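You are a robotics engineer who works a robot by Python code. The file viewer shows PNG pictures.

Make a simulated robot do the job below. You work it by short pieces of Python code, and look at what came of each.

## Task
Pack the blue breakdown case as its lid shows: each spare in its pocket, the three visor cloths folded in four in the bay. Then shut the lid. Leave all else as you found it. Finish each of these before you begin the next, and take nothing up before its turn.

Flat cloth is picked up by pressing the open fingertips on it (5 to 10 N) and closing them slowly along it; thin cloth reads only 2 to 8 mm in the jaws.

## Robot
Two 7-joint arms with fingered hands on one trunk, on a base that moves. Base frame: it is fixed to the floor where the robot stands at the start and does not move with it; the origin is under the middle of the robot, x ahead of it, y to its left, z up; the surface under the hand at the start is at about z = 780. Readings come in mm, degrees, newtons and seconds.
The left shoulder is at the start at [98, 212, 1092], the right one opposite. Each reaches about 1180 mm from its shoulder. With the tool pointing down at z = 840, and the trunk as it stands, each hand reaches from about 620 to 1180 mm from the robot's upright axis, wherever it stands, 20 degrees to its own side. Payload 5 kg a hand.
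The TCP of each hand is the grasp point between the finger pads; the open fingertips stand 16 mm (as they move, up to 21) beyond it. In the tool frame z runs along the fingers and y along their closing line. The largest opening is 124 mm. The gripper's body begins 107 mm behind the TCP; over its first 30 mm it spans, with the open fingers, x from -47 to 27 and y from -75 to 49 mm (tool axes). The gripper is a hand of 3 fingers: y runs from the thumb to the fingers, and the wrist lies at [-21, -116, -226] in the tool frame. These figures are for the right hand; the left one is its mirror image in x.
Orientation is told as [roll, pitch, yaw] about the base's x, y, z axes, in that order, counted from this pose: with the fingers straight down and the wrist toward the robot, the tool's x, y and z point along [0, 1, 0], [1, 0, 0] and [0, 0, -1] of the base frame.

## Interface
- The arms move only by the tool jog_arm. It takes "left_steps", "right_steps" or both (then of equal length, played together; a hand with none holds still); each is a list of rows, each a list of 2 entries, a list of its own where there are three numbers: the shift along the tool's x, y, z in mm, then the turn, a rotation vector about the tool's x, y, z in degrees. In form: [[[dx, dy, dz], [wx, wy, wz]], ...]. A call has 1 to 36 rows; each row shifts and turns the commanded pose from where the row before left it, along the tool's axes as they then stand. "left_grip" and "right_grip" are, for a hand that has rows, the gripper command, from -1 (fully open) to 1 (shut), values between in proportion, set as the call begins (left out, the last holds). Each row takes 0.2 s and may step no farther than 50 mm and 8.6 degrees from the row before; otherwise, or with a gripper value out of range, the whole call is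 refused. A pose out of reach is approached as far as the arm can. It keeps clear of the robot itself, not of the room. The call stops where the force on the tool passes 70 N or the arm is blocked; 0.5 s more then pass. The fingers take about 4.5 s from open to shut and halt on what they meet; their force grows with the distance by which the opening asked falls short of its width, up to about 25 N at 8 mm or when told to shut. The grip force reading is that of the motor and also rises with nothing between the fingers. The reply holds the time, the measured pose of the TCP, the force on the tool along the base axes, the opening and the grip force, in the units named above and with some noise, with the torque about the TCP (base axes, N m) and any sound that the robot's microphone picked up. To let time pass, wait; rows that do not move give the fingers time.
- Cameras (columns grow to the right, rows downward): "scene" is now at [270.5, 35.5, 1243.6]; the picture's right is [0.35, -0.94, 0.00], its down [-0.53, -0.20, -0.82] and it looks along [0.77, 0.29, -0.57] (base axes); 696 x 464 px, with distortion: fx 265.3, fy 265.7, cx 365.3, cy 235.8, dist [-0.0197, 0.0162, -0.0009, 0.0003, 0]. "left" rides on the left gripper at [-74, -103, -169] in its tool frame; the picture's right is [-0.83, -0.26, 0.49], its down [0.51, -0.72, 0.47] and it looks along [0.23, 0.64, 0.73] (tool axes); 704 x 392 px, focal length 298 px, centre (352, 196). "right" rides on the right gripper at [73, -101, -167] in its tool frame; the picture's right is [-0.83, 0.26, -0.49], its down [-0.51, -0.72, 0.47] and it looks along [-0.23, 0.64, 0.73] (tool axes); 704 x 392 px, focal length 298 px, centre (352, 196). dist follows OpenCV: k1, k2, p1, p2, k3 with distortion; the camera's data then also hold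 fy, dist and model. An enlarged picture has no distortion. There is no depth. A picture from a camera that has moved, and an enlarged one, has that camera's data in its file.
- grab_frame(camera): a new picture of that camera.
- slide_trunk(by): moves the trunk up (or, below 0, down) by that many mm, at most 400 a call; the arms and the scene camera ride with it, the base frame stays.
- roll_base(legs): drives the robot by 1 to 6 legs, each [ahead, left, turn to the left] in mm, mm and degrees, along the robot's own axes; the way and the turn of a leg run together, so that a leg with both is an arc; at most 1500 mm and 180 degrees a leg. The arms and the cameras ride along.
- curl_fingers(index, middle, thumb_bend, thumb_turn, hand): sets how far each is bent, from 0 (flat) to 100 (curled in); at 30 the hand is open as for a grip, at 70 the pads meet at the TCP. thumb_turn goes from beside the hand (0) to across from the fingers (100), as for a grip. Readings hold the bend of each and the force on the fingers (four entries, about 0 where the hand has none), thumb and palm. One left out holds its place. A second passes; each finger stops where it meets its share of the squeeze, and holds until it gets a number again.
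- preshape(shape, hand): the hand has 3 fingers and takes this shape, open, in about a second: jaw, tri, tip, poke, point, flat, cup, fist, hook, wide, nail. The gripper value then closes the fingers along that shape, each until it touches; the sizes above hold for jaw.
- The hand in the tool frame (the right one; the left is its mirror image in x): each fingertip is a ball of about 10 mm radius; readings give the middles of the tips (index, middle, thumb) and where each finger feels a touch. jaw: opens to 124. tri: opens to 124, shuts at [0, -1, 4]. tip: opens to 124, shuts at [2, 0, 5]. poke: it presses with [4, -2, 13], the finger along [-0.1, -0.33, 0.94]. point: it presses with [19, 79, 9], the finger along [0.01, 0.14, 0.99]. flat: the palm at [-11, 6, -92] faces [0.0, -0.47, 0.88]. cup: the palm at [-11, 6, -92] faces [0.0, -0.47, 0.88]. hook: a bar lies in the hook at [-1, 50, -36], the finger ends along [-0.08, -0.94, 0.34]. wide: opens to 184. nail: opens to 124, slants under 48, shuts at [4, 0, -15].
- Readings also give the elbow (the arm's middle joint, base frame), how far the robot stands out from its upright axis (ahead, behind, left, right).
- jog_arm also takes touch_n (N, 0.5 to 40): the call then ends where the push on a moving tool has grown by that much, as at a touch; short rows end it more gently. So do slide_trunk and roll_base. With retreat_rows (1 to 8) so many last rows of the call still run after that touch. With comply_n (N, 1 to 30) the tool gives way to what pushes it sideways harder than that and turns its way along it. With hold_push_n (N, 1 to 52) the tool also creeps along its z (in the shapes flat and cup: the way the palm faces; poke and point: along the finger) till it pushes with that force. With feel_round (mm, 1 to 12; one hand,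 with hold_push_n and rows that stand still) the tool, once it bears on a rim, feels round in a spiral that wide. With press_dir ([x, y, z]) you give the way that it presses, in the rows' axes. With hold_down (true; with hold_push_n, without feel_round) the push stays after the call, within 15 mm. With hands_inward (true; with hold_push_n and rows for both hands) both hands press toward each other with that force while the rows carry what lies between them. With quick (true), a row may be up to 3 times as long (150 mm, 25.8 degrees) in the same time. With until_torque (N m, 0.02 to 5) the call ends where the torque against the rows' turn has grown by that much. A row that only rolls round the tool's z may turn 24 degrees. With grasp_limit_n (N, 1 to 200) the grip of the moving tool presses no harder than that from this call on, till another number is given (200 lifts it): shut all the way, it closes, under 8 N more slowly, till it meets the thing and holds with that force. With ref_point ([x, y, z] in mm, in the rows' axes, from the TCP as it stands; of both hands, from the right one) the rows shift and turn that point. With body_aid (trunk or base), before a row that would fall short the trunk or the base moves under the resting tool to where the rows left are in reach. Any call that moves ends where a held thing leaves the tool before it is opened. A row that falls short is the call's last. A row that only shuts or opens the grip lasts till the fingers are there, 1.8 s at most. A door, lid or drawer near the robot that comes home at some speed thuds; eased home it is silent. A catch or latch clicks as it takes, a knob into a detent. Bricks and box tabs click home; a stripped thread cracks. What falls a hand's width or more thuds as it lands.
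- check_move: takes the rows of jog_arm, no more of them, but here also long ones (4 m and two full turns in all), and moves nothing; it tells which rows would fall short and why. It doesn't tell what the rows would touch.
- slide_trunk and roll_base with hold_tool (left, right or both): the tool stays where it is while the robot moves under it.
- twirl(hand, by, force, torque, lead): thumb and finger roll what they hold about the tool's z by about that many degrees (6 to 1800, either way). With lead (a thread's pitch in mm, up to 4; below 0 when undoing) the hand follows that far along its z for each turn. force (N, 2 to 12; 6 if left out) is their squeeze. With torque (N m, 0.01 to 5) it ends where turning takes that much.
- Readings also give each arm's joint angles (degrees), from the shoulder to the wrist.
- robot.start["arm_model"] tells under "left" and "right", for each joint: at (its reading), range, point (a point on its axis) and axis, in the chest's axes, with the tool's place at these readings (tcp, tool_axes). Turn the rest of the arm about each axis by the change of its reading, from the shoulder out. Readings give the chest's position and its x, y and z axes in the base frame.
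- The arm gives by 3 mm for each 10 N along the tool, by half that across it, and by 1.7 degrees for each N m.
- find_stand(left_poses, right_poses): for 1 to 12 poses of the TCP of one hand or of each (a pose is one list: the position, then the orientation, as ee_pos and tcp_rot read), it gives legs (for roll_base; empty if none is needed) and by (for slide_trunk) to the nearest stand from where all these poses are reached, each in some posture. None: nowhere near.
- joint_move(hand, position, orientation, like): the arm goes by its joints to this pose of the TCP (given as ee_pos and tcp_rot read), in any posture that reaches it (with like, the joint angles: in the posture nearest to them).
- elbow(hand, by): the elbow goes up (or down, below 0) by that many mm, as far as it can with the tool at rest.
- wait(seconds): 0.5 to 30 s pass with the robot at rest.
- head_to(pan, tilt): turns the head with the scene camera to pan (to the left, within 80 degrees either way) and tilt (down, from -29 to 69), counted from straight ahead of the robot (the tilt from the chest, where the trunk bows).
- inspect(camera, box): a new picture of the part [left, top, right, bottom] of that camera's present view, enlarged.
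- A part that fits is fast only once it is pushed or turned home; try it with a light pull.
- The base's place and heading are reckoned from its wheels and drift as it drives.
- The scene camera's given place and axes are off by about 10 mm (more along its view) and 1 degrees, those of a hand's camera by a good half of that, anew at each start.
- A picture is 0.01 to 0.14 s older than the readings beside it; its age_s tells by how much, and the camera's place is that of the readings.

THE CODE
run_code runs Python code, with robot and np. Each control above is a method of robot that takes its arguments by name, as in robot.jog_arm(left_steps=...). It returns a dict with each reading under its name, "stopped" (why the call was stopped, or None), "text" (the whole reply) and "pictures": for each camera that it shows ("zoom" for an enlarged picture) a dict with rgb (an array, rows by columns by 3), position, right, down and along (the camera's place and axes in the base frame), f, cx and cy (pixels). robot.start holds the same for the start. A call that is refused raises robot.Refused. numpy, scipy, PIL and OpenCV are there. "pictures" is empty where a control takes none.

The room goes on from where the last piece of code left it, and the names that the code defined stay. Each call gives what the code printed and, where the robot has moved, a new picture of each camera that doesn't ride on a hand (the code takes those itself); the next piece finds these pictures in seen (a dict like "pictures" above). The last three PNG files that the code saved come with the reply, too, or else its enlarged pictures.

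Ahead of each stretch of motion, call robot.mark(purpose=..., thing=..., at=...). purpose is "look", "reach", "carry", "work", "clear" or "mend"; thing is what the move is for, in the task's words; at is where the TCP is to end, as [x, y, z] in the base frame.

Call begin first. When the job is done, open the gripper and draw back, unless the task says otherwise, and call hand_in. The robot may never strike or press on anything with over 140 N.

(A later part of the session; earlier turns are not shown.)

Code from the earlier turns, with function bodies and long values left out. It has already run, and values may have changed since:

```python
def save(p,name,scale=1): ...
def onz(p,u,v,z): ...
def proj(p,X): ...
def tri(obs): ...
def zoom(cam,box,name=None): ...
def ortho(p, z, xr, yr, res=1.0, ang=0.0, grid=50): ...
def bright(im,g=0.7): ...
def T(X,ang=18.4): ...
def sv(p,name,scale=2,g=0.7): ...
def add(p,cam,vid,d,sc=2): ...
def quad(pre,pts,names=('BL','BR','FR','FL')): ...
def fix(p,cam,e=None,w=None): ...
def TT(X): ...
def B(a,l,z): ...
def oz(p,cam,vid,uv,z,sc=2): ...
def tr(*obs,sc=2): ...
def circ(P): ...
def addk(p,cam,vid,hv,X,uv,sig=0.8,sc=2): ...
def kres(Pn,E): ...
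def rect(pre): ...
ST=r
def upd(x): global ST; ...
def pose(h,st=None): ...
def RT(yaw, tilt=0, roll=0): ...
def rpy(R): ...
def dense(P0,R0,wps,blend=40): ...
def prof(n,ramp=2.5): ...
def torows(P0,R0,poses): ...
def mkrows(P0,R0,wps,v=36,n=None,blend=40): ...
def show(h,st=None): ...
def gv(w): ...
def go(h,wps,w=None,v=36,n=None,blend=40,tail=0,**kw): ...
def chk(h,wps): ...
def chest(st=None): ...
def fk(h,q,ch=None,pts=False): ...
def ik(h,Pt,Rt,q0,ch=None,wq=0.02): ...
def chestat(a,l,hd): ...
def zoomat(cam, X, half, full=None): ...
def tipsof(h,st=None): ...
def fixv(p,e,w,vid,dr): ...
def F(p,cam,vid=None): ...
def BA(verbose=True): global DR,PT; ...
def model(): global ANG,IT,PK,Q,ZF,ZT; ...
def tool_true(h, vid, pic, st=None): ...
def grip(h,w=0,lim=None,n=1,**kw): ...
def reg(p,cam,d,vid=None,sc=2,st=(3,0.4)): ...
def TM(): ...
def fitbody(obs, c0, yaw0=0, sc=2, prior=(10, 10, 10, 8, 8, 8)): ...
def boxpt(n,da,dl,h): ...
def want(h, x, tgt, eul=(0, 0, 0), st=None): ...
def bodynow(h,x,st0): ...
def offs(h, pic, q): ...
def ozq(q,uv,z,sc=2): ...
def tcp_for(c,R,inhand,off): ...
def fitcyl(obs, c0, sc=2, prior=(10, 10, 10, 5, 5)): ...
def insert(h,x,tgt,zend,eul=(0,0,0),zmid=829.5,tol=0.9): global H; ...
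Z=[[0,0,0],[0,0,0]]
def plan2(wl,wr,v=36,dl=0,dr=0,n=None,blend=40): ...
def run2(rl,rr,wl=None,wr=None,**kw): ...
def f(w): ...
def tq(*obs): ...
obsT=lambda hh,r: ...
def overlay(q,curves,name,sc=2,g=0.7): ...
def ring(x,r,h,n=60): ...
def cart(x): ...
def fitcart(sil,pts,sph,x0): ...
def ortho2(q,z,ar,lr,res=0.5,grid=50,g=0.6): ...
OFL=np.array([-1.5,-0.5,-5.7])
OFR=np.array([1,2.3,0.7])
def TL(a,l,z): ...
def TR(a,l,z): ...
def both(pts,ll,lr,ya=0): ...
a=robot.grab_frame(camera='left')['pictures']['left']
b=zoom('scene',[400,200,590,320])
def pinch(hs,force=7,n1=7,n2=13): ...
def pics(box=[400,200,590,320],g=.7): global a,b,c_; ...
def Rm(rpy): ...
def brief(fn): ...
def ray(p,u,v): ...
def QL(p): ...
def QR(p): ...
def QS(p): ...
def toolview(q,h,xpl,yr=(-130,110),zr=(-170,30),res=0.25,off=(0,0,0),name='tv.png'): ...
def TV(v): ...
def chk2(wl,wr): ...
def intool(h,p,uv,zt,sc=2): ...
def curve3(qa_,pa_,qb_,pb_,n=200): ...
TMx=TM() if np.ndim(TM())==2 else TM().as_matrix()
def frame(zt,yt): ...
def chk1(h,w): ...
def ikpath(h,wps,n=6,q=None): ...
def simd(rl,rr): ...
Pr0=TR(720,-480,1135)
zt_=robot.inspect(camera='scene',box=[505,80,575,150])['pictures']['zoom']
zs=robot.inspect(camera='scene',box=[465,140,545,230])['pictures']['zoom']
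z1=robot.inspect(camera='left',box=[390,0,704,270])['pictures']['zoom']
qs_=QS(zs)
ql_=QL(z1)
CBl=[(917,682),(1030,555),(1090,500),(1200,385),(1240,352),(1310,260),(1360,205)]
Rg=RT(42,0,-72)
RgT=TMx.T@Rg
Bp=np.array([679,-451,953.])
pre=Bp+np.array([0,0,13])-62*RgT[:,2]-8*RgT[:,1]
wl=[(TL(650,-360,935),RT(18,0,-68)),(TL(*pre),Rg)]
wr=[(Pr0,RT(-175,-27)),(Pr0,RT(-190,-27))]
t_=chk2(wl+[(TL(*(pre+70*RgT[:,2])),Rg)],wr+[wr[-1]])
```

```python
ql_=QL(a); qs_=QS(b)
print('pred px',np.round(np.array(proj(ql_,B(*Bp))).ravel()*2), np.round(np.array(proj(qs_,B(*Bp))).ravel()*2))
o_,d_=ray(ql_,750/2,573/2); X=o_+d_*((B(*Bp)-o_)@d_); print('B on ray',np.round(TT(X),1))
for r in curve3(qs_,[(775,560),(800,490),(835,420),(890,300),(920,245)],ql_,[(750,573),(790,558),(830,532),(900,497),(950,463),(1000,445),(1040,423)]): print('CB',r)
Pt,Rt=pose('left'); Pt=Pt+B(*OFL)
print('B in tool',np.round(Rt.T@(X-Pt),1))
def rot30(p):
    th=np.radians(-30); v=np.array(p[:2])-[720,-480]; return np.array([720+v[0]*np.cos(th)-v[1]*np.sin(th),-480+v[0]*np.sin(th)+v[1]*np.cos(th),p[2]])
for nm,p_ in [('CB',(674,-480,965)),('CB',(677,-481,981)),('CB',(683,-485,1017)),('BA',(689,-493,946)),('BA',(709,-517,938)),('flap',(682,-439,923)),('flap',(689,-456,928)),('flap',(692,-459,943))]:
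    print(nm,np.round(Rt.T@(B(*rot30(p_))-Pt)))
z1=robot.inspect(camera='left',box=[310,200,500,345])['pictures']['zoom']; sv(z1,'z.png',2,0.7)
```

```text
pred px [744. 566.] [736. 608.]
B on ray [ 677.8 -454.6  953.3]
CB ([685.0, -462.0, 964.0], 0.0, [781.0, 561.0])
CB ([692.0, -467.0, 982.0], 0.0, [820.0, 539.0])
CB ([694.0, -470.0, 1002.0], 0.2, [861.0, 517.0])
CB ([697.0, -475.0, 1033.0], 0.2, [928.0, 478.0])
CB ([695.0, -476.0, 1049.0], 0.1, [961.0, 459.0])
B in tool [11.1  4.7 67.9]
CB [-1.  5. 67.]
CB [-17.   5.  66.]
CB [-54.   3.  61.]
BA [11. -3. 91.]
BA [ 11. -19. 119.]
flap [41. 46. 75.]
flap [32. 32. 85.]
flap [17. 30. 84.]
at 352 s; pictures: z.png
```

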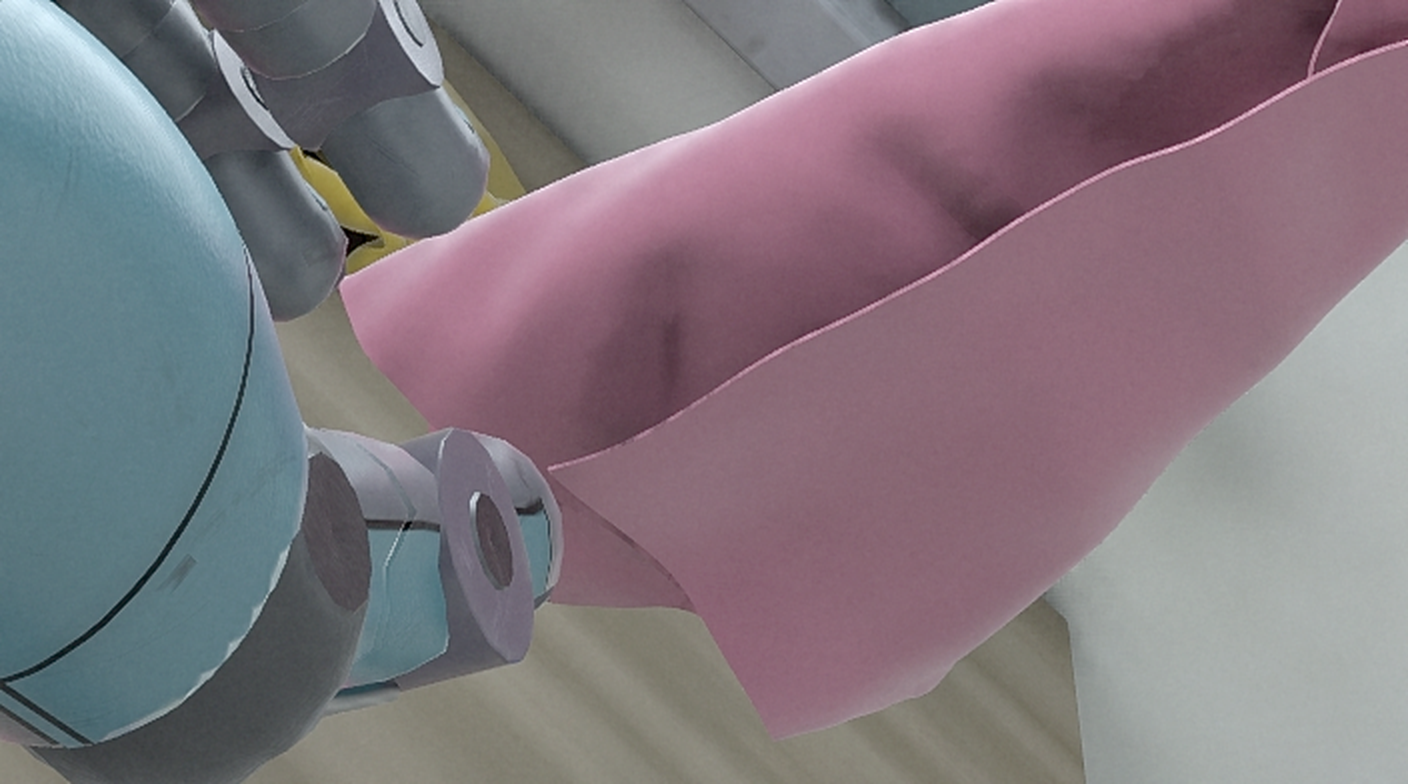

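```python
P_,R_=pose('left')
go('left',[(P_+R_@np.array([-4,-1,78]),R_)],v=16,tail=1)
z0=robot.inspect(camera='left',box=[290,190,480,335])['pictures']['zoom']; sv(z0,'z0.png',2,0.7)
grip('left',0,n=6)
z1=robot.inspect(camera='left',box=[290,190,480,335])['pictures']['zoom']; sv(z1,'z.png',2,0.7)
```

```text
left t 357.2 T [ 684.1 -469.2  971. ] rpy [-71.9  -0.1  41.6] w 26.3 gf 0.2 F [0.0, 0.9, -0.3] stop None chest z 1102.8
left t 360.9 T [ 683.9 -469.   970.9] rpy [-71.9  -0.1  41.6] w 0.0 gf 25.3 F [0.3, 0.6, 0.0] stop None chest z 1102.7
  tips [[-9.0, 3.5, 5.2], [14.9, 2.3, 3.9], [2.0, -9.7, 4.1]] [0.1, 0.1, 0.1, 0.0, 0.0, 0.0]
at 361 s; pictures: scene, z0.png, z.png
```

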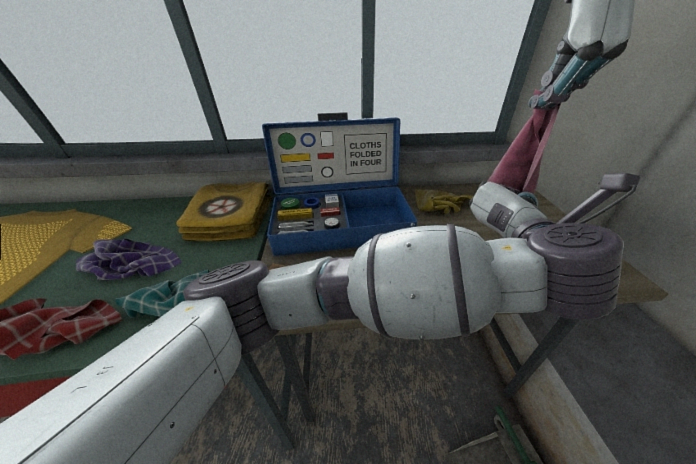

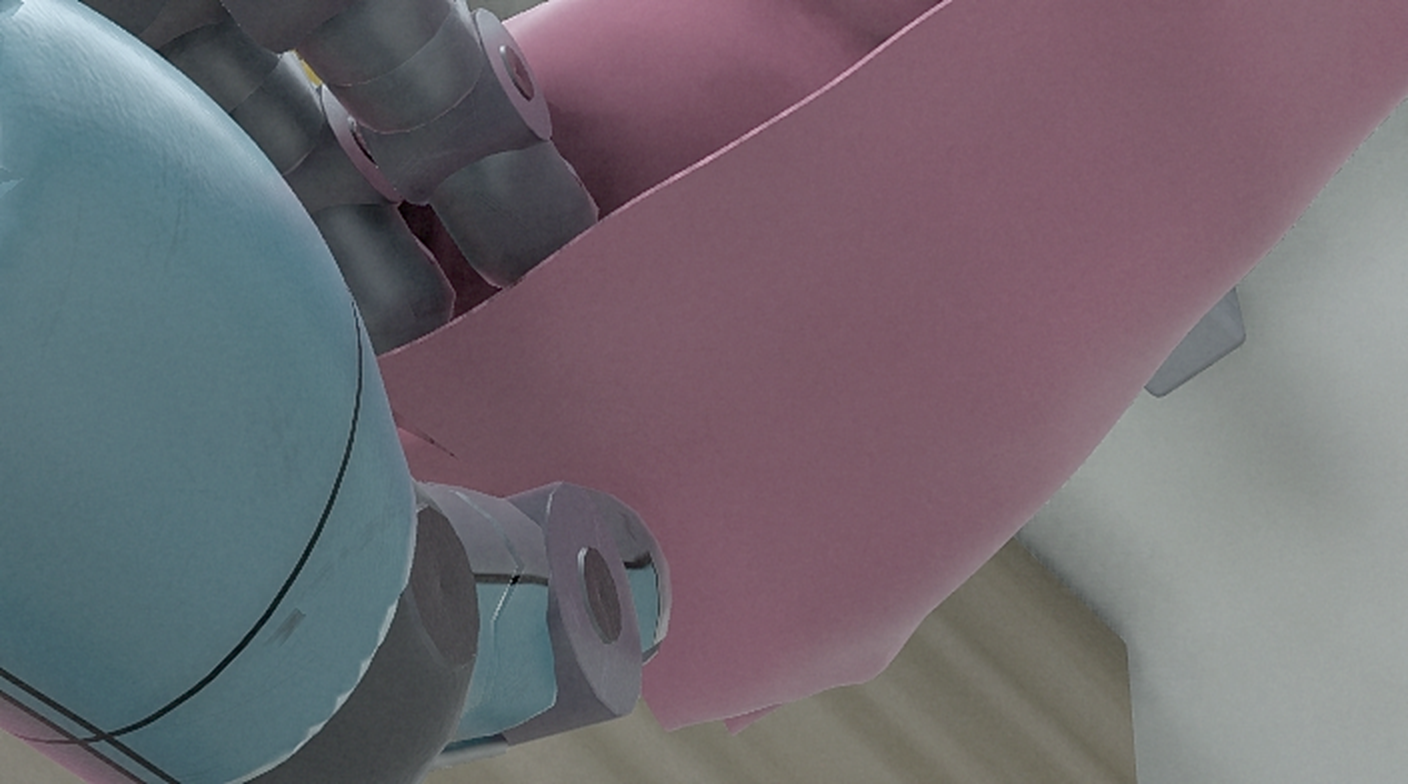

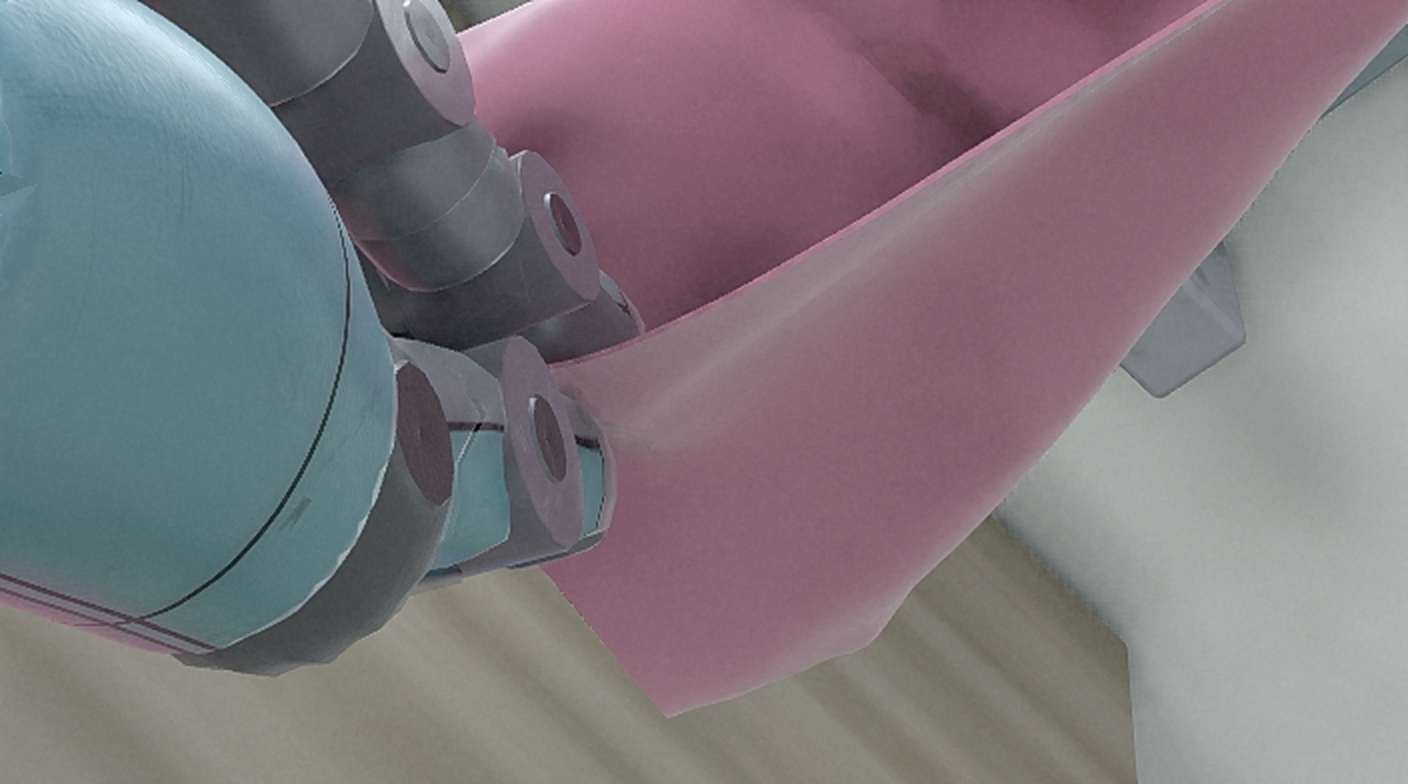

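```python
print(ST['left_joint angles'],ST['right_joint angles'])
u_=np.array([-.7071,.7071]); v_=np.array([.7071,.7071]); C0=np.array([730.,-430.])
def pair(off,z,sp,yl=45,yr=-302,tl=0,tr=0,rl_=0,rr_=0,C=None):
    C=C0 if C is None else C
    pl=C+off*v_+u_*sp/2; pr=C+off*v_-u_*sp/2
    return (TL(*pl,z),RT(yl,tl,rl_)),(TR(*pr,z),RT(yr,tr,rr_))
wl=[(TL(650,-425,1000),RT(43,0,-58)),(TL(625,-400,1040),RT(44,0,-40))]
wr=[(TR(735,-495,1105),RT(-230,-27)),(TR(745,-520,1075),RT(-270,-25))]
p_=pair(-60,1060,205,tr=-15,rl_=-12); wl.append(p_[0]); wr.append(p_[1])
rest=[pair(-100,1025,220,tr=-12,rl_=-5),pair(-50,1005,220,tr=-10),pair(125,850,220),pair(40,900,220),pair(-50,810,220,tl=15,tr=15)]
print(chk2(wl+[r[0] for r in rest],wr+[r[1] for r in rest]))
ikpath('left',wl+[r[0] for r in rest]); print(); ikpath('right',wr+[r[1] for r in rest])
rl,rr=plan2(wl,wr,v=20,blend=50); print(simd(rl,rr))
```

```text
[101.3, 2.5, -77.7, 109.4, -8.8, -100.3, 152.9] [156.6, 44.6, -100.6, 83.1, -62.2, 110.8, 45.7]
every row is in reach
   [ 109.    3.  -75.  115.   10. -114.  148.] 0.0
   [ 134.    5.  -82.  112.   50. -114.  158.] 0.0
   [ 148.   -1.  -88.   94.   81. -114.  143.] 0.0
   [ 148.   -6.  -91.   91.   87. -114.  144.] 0.0
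   [ 147.   -3.  -94.   90.   87. -114.  137.] 0.0
   [ 138.   10. -105.   93.   73. -101.  131.] 0.0
   [ 140.    4. -101.   94.   79. -107.  136.] 0.0
   [ 136.  -12. -110.   90.   74. -113.  148.] 0.0

   [ 156.   44. -105.   79.  -60.  102.   81.] 0.0
   [ 156.   45. -109.   76.  -60.   92.  114.] 0.0
   [ 155.   51. -111.   76.  -59.   80.  139.] 0.0
   [ 154.   57. -111.   80.  -59.   77.  137.] 0.0
   [ 151.   53. -110.   78.  -58.   73.  137.] 0.0
   [ 133.   39. -106.   65.  -52.   55.  130.] 0.0
   [ 138.   49. -107.   75.  -53.   58.  132.] 0.0
   [ 125.   63. -100.   82.  -41.   48.  112.] 0.0
[(173, 333), (168, 325), (162, 314), (158, 302), (156, 290), (154, 277), (154, 263), (154, 249), (156, 235), (157, 221), (159, 206), (160, 191), (161, 176), (163, 161), (164, 147), (167, 133), (169, 124), (171, 119), (173, 117), (175, 115), (177, 114), (180, 113), (183, 112), (186, 112), (189, 112), (192, 112), (196, 112), (199, 112), (202, 113), (204, 113), (205, 113)]
at 365 s; pictures: scene
```

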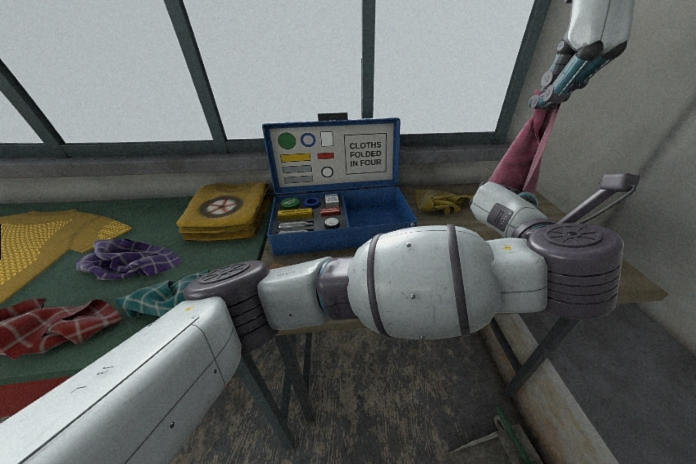

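```python
ph=np.radians(128); u_=np.array([np.cos(ph),np.sin(ph)]); v_=np.array([np.sin(ph),-np.cos(ph)]); C0=np.array([728.,-417.])
YL,YR=33,-320
wl=[(TL(650,-422,1000),RT(40,0,-58)),(TL(618,-402,1035),RT(36,0,-42))]
wr=[(TR(730,-497,1105),RT(-232,-27)),(TR(725,-530,1072),RT(-278,-25))]
p_=pair(-105,1050,203,YL,YR,tr=-12,rl_=-14); wl.append(p_[0]); wr.append(p_[1])
rest=[pair(-125,1022,220,YL,YR,tr=-12,rl_=-10),pair(-60,1000,220,YL,YR,tr=-10,rl_=-8),pair(125,850,220,YL,YR),pair(40,900,220,YL,YR),pair(-65,810,220,YL,YR,tl=15,tr=15)]
t_=chk2(wl+[r[0] for r in rest],wr+[r[1] for r in rest]); print(t_)
ikpath('left',wl+[r[0] for r in rest]); print(); ikpath('right',wr+[r[1] for r in rest])
rl,rr=plan2(wl,wr,v=20,blend=50); print(len(rl),simd(rl,rr))
if t_.strip()=='every row is in reach' and len(rl)<=36:
    robot.mark(purpose='work', thing='pink visor cloth: spread and fold in half', at=list(map(float,wl[-1][0])))
    run2(rl,rr)
    pics([400,90,660,320],0.75)
```

```text
every row is in reach
   [ 105.    4.  -71.  117.    7. -112.  142.] 0.0
   [ 125.    7.  -75.  117.   39. -114.  147.] 0.0
   [ 142.    2.  -82.  104.   73. -114.  138.] 0.0
   [ 143.   -1.  -85.  103.   76. -114.  140.] 0.0
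   [ 141.    5.  -88.  103.   74. -111.  134.] 0.0
   [ 133.   15. -100.   95.   64.  -99.  118.] 0.0
   [ 136.   10.  -96.   99.   69. -106.  124.] 0.0
   [ 133.   -6. -106.  100.   62. -114.  141.] 0.0

   [ 156.   44. -105.   80.  -60.  101.   83.] 0.0
   [ 157.   48. -110.   80.  -60.   91.  123.] 0.0
   [ 160.   61. -114.   90.  -66.   74.  161.] 0.0
   [ 159.   63. -114.   91.  -67.   72.  159.] 0.0
   [ 155.   57. -114.   88.  -66.   66.  160.] 0.0
   [ 137.   42. -111.   74.  -64.   44.  157.] 0.0
   [ 143.   53. -112.   84.  -66.   48.  158.] 0.0
   [ 131.   71. -108.   97.  -58.   30.  139.] 0.0
36 [(173, 333), (168, 326), (162, 316), (159, 306), (157, 296), (156, 286), (157, 275), (158, 265), (160, 255), (163, 243), (166, 232), (169, 220), (173, 209), (176, 198), (179, 187), (183, 178), (186, 170), (187, 166), (188, 162), (189, 159), (190, 156), (191, 153), (192, 150), (193, 148), (194, 144), (194, 141), (195, 137), (196, 134), (197, 131), (198, 128), (199, 125), (200, 123), (201, 120), (202, 118), (203, 117), (203, 117)]
left t 376.0 T [ 584.9 -401.  1055. ] rpy [-14.2   0.   33.3] w 0.0 gf 25.1 F [1.2, -0.1, -0.4] stop None chest z 1103.4
right t 376.0 T [ 706.7 -563.1 1049.5] rpy [ 0.1 11.9 39.7] w 0.0 gf 24.9 F [-0.5, 0.4, -0.4] stop None chest z 1103.4
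at 378 s; pictures: scene, a.png, c.png, b.png
```

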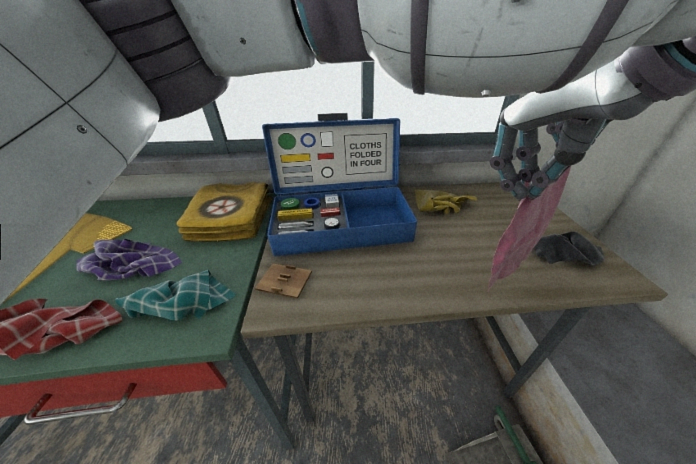

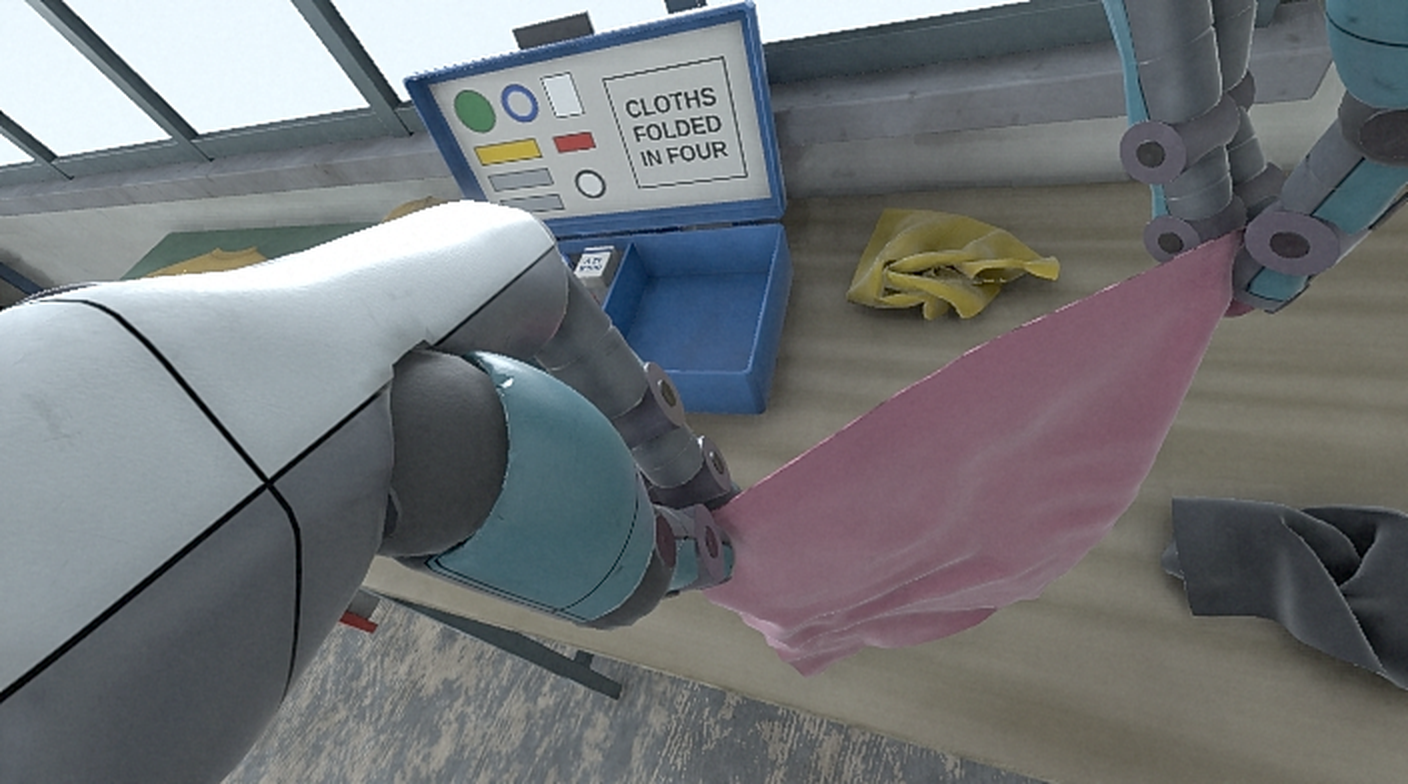

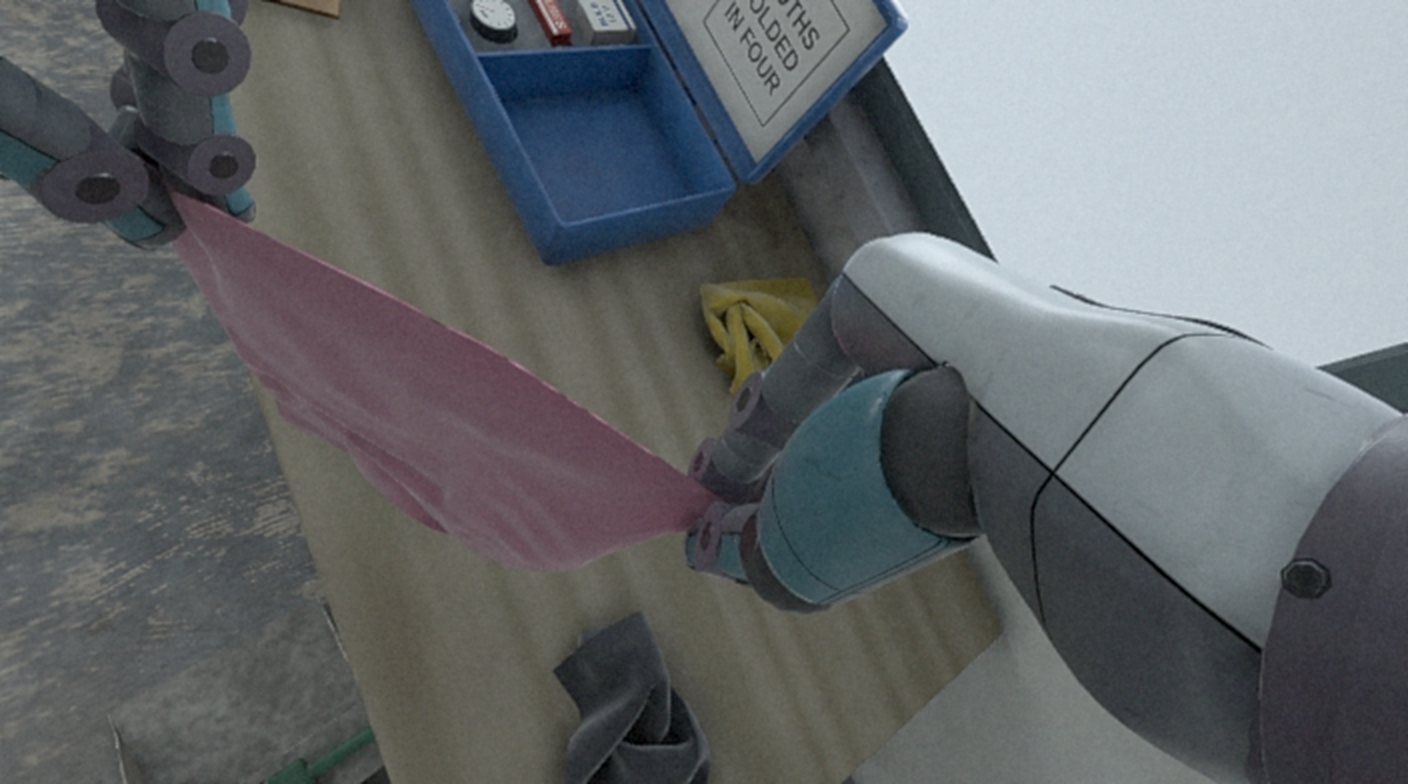

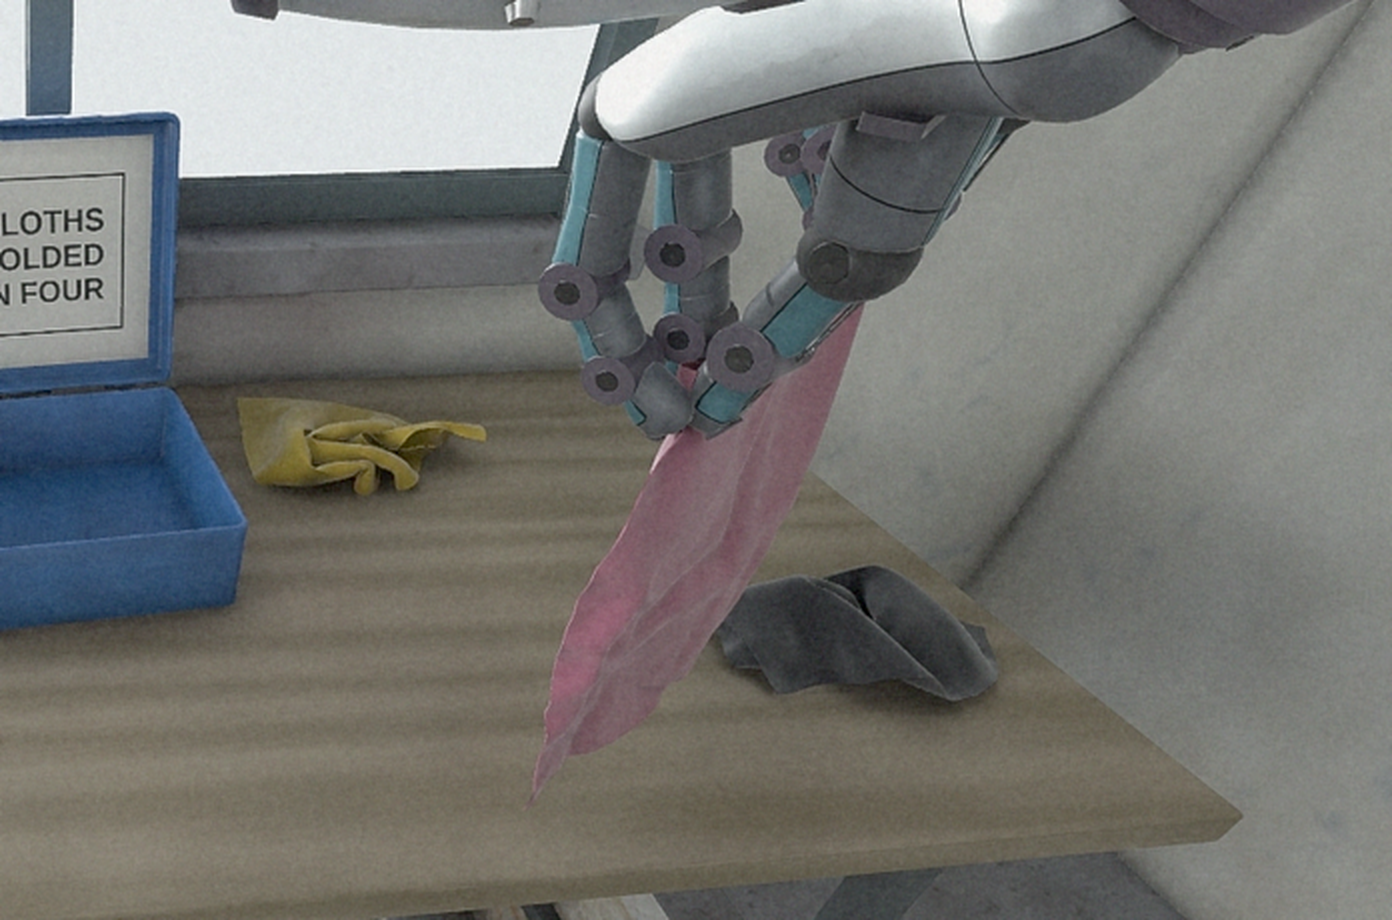

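```python
zs=robot.inspect(camera='scene',box=[470,170,600,295])['pictures']['zoom']; sv(zs,'zs.png',2,0.7)
z1=robot.inspect(camera='left',box=[330,100,660,350])['pictures']['zoom']; sv(z1,'z.png',2,0.7)
zc=robot.inspect(camera='right',box=[70,80,400,300])['pictures']['zoom']; sv(zc,'zc.png',2,0.7)
```

```text
at 383 s; pictures: zs.png, z.png, zc.png
```

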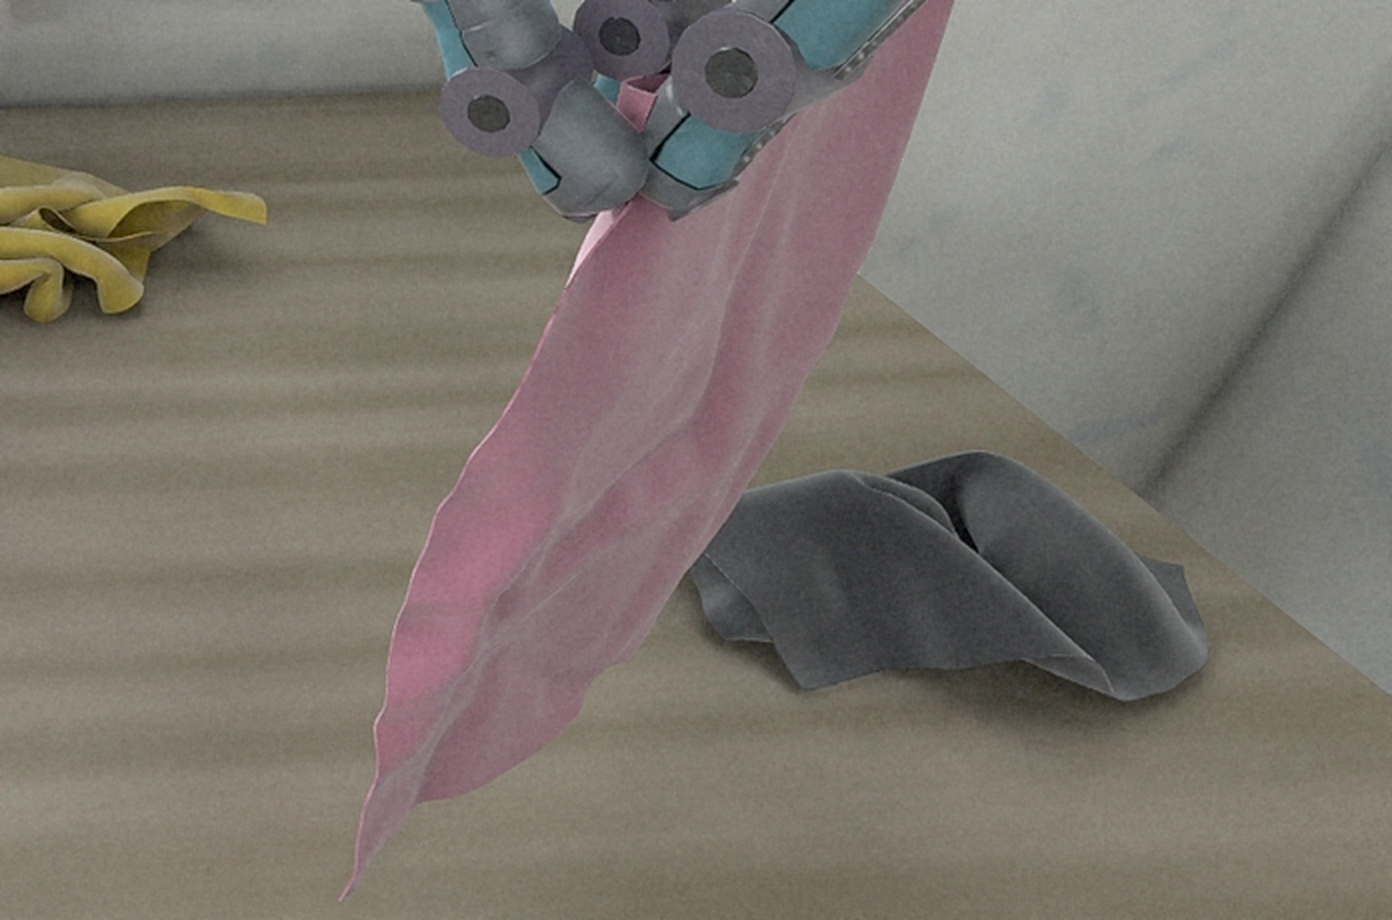

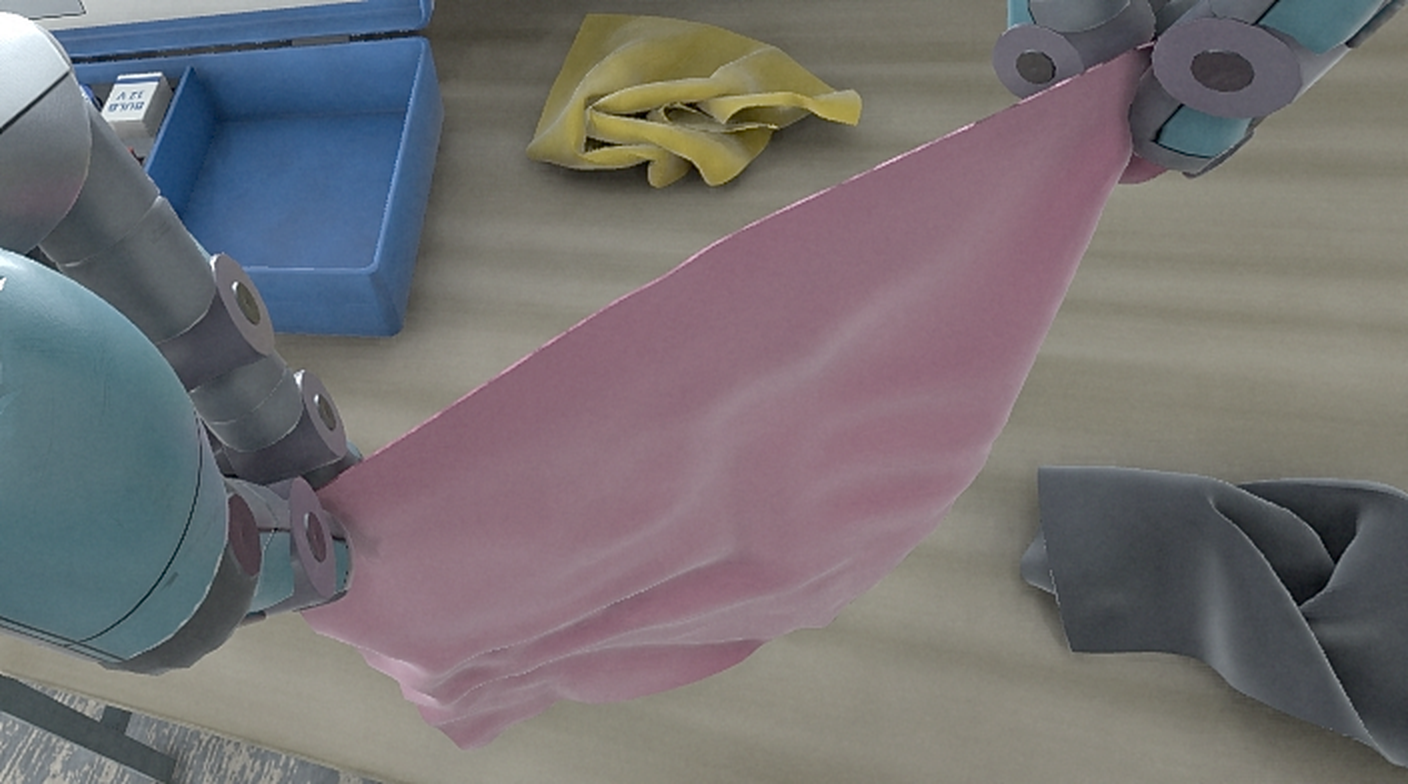

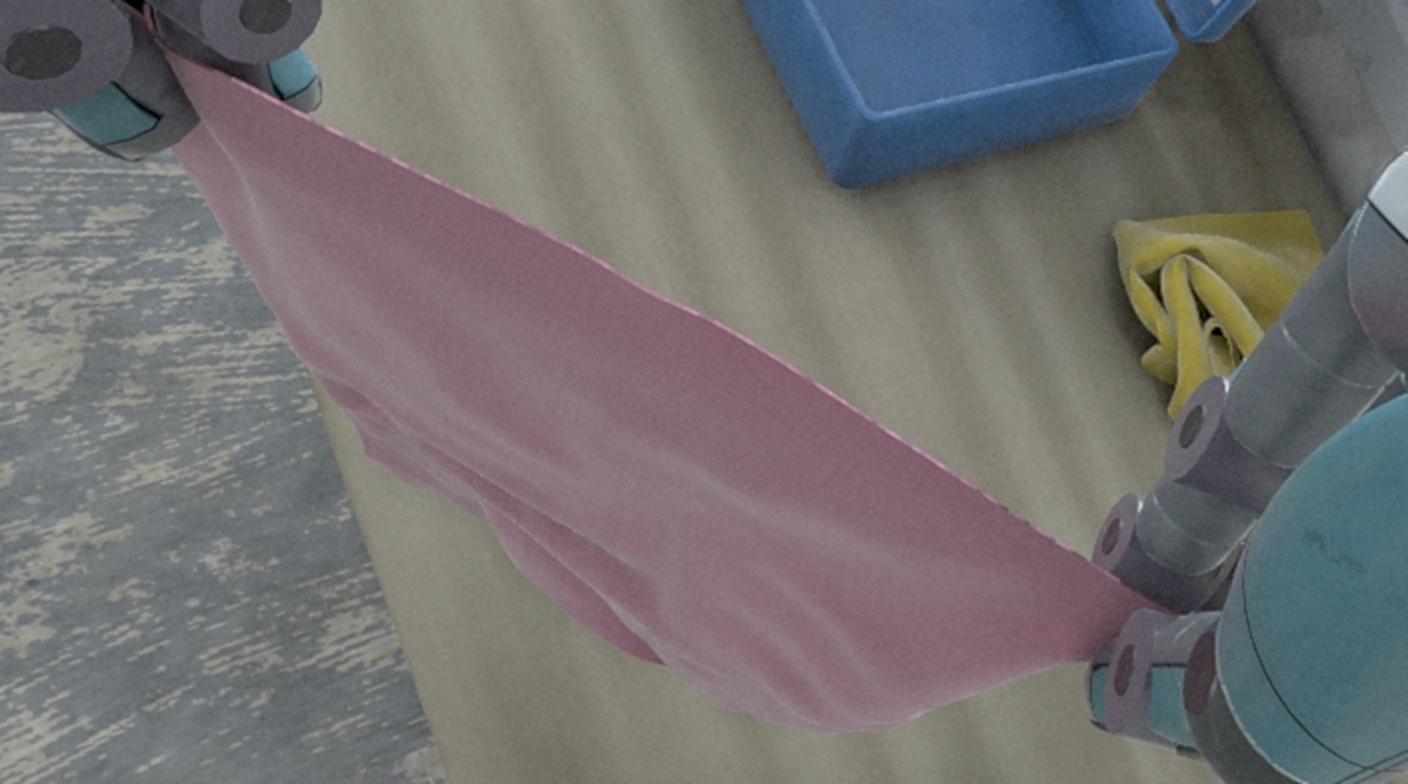

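```python
qs_=QS(zs); ql_=QL(z1); qc_=QR(zc)
def uvz(X): 
    X=np.array(X,float); return np.round([(X[:2]-C0)@u_,(X[:2]-C0)@v_,X[2]])
r=tq((qs_,(343,900)),(ql_,(468,750))); print('A',r,uvz(r[0]))
bl=[(468,750),(520,720),(555,700),(620,700),(700,682),(745,657),(765,637),(830,625),(880,575),(940,520),(985,465),(1050,330),(1125,180)]
for r in curve3(qs_,[(420,802),(480,785),(550,742),(580,710),(625,665),(690,575),(750,485),(820,360),(870,250)],ql_,bl,400): print(r,uvz(r[0]))
ll=[(305,612),(365,655),(400,690),(425,720),(468,750)]
for r in curve3(qs_,[(560,310),(500,420),(440,510),(395,640),(378,730)],ql_,ll,400): print('left edge',r,uvz(r[0]))
print('TCPs',uvz(TT(pose('left')[0]+B(*OFL))),uvz(TT(pose('right')[0]+B(*OFR))))
```

```text
A (array([ 580.5, -407.4,  816. ]), [0.7, 0.7]) [  98. -110.  816.]
([820.0, -631.0, 571.0], 0.0, [936.0, 524.0]) [-225.  -59.  571.]
([609.0, -457.0, 826.0], 0.0, [603.0, 700.0]) [  42. -118.  826.]
([615.0, -478.0, 835.0], 0.0, [662.0, 691.0]) [  22. -127.  835.]
([611.0, -478.0, 851.0], 0.0, [662.0, 691.0]) [  24. -130.  851.]
([607.0, -481.0, 871.0], 0.0, [671.0, 688.0]) [  24. -135.  871.]
([589.0, -467.0, 920.0], 0.0, [619.0, 700.0]) [  46. -140.  920.]
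([578.0, -459.0, 957.0], 0.0, [581.0, 700.0]) [  59. -144.  957.]
([673.0, -559.0, 920.0], 0.0, [964.0, 491.0]) [ -78. -131.  920.]
([676.0, -561.0, 953.0], 0.1, [1002.0, 430.0]) [ -81. -130.  953.]
left edge ([574.0, -395.0, 1009.0], 2.4, [305.0, 612.0]) [ 112. -108. 1009.]
left edge ([577.0, -391.0, 981.0], 0.0, [320.0, 623.0]) [ 113. -103.  981.]
left edge ([581.0, -389.0, 953.0], 0.0, [340.0, 637.0]) [113. -99. 953.]
left edge ([582.0, -392.0, 912.0], 0.0, [382.0, 672.0]) [ 110. -100.  912.]
left edge ([581.0, -396.0, 882.0], 0.0, [409.0, 701.0]) [ 107. -103.  882.]
TCPs [ 101. -104. 1049.] [-101. -105. 1050.]
at 383 s; pictures: none, as the robot has not moved
```

```python
p_=pair(-108,1045,216,35,YR,tl=8,tr=-10,rl_=-3,rr_=-8)
print(chk2([p_[0]],[p_[1]]))
rl,rr=plan2([p_[0]],[p_[1]],n=8); print(simd(rl,rr))
run2(rl+[Z]*2,rr+[Z]*2)
zs=robot.inspect(camera='scene',box=[470,170,600,295])['pictures']['zoom']; sv(zs,'zs.png',2,0.7)
a=robot.grab_frame(camera='left')['pictures']['left']; sv(a,'a.png',2,0.7)
c_=robot.grab_frame(camera='right')['pictures']['right']; sv(c_,'c.png',2,0.7)
```

```text
every row is in reach
[(203, 114), (204, 110), (207, 103), (209, 97), (212, 91), (214, 86), (216, 83), (216, 82)]
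left t 389.0 T [ 579.  -399.1 1051.7] rpy [-3.3 -7.8 35. ] w 0.0 gf 25.2 F [7.8, -5.3, 0.1] stop None chest z 1103.3
right t 389.0 T [ 706.8 -569.4 1044.5] rpy [-8.1 10.  40.1] w 0.0 gf 24.7 F [-6.8, 6.0, -1.2] stop None chest z 1103.3
at 389 s; pictures: scene, zs.png, a.png, c.png
```

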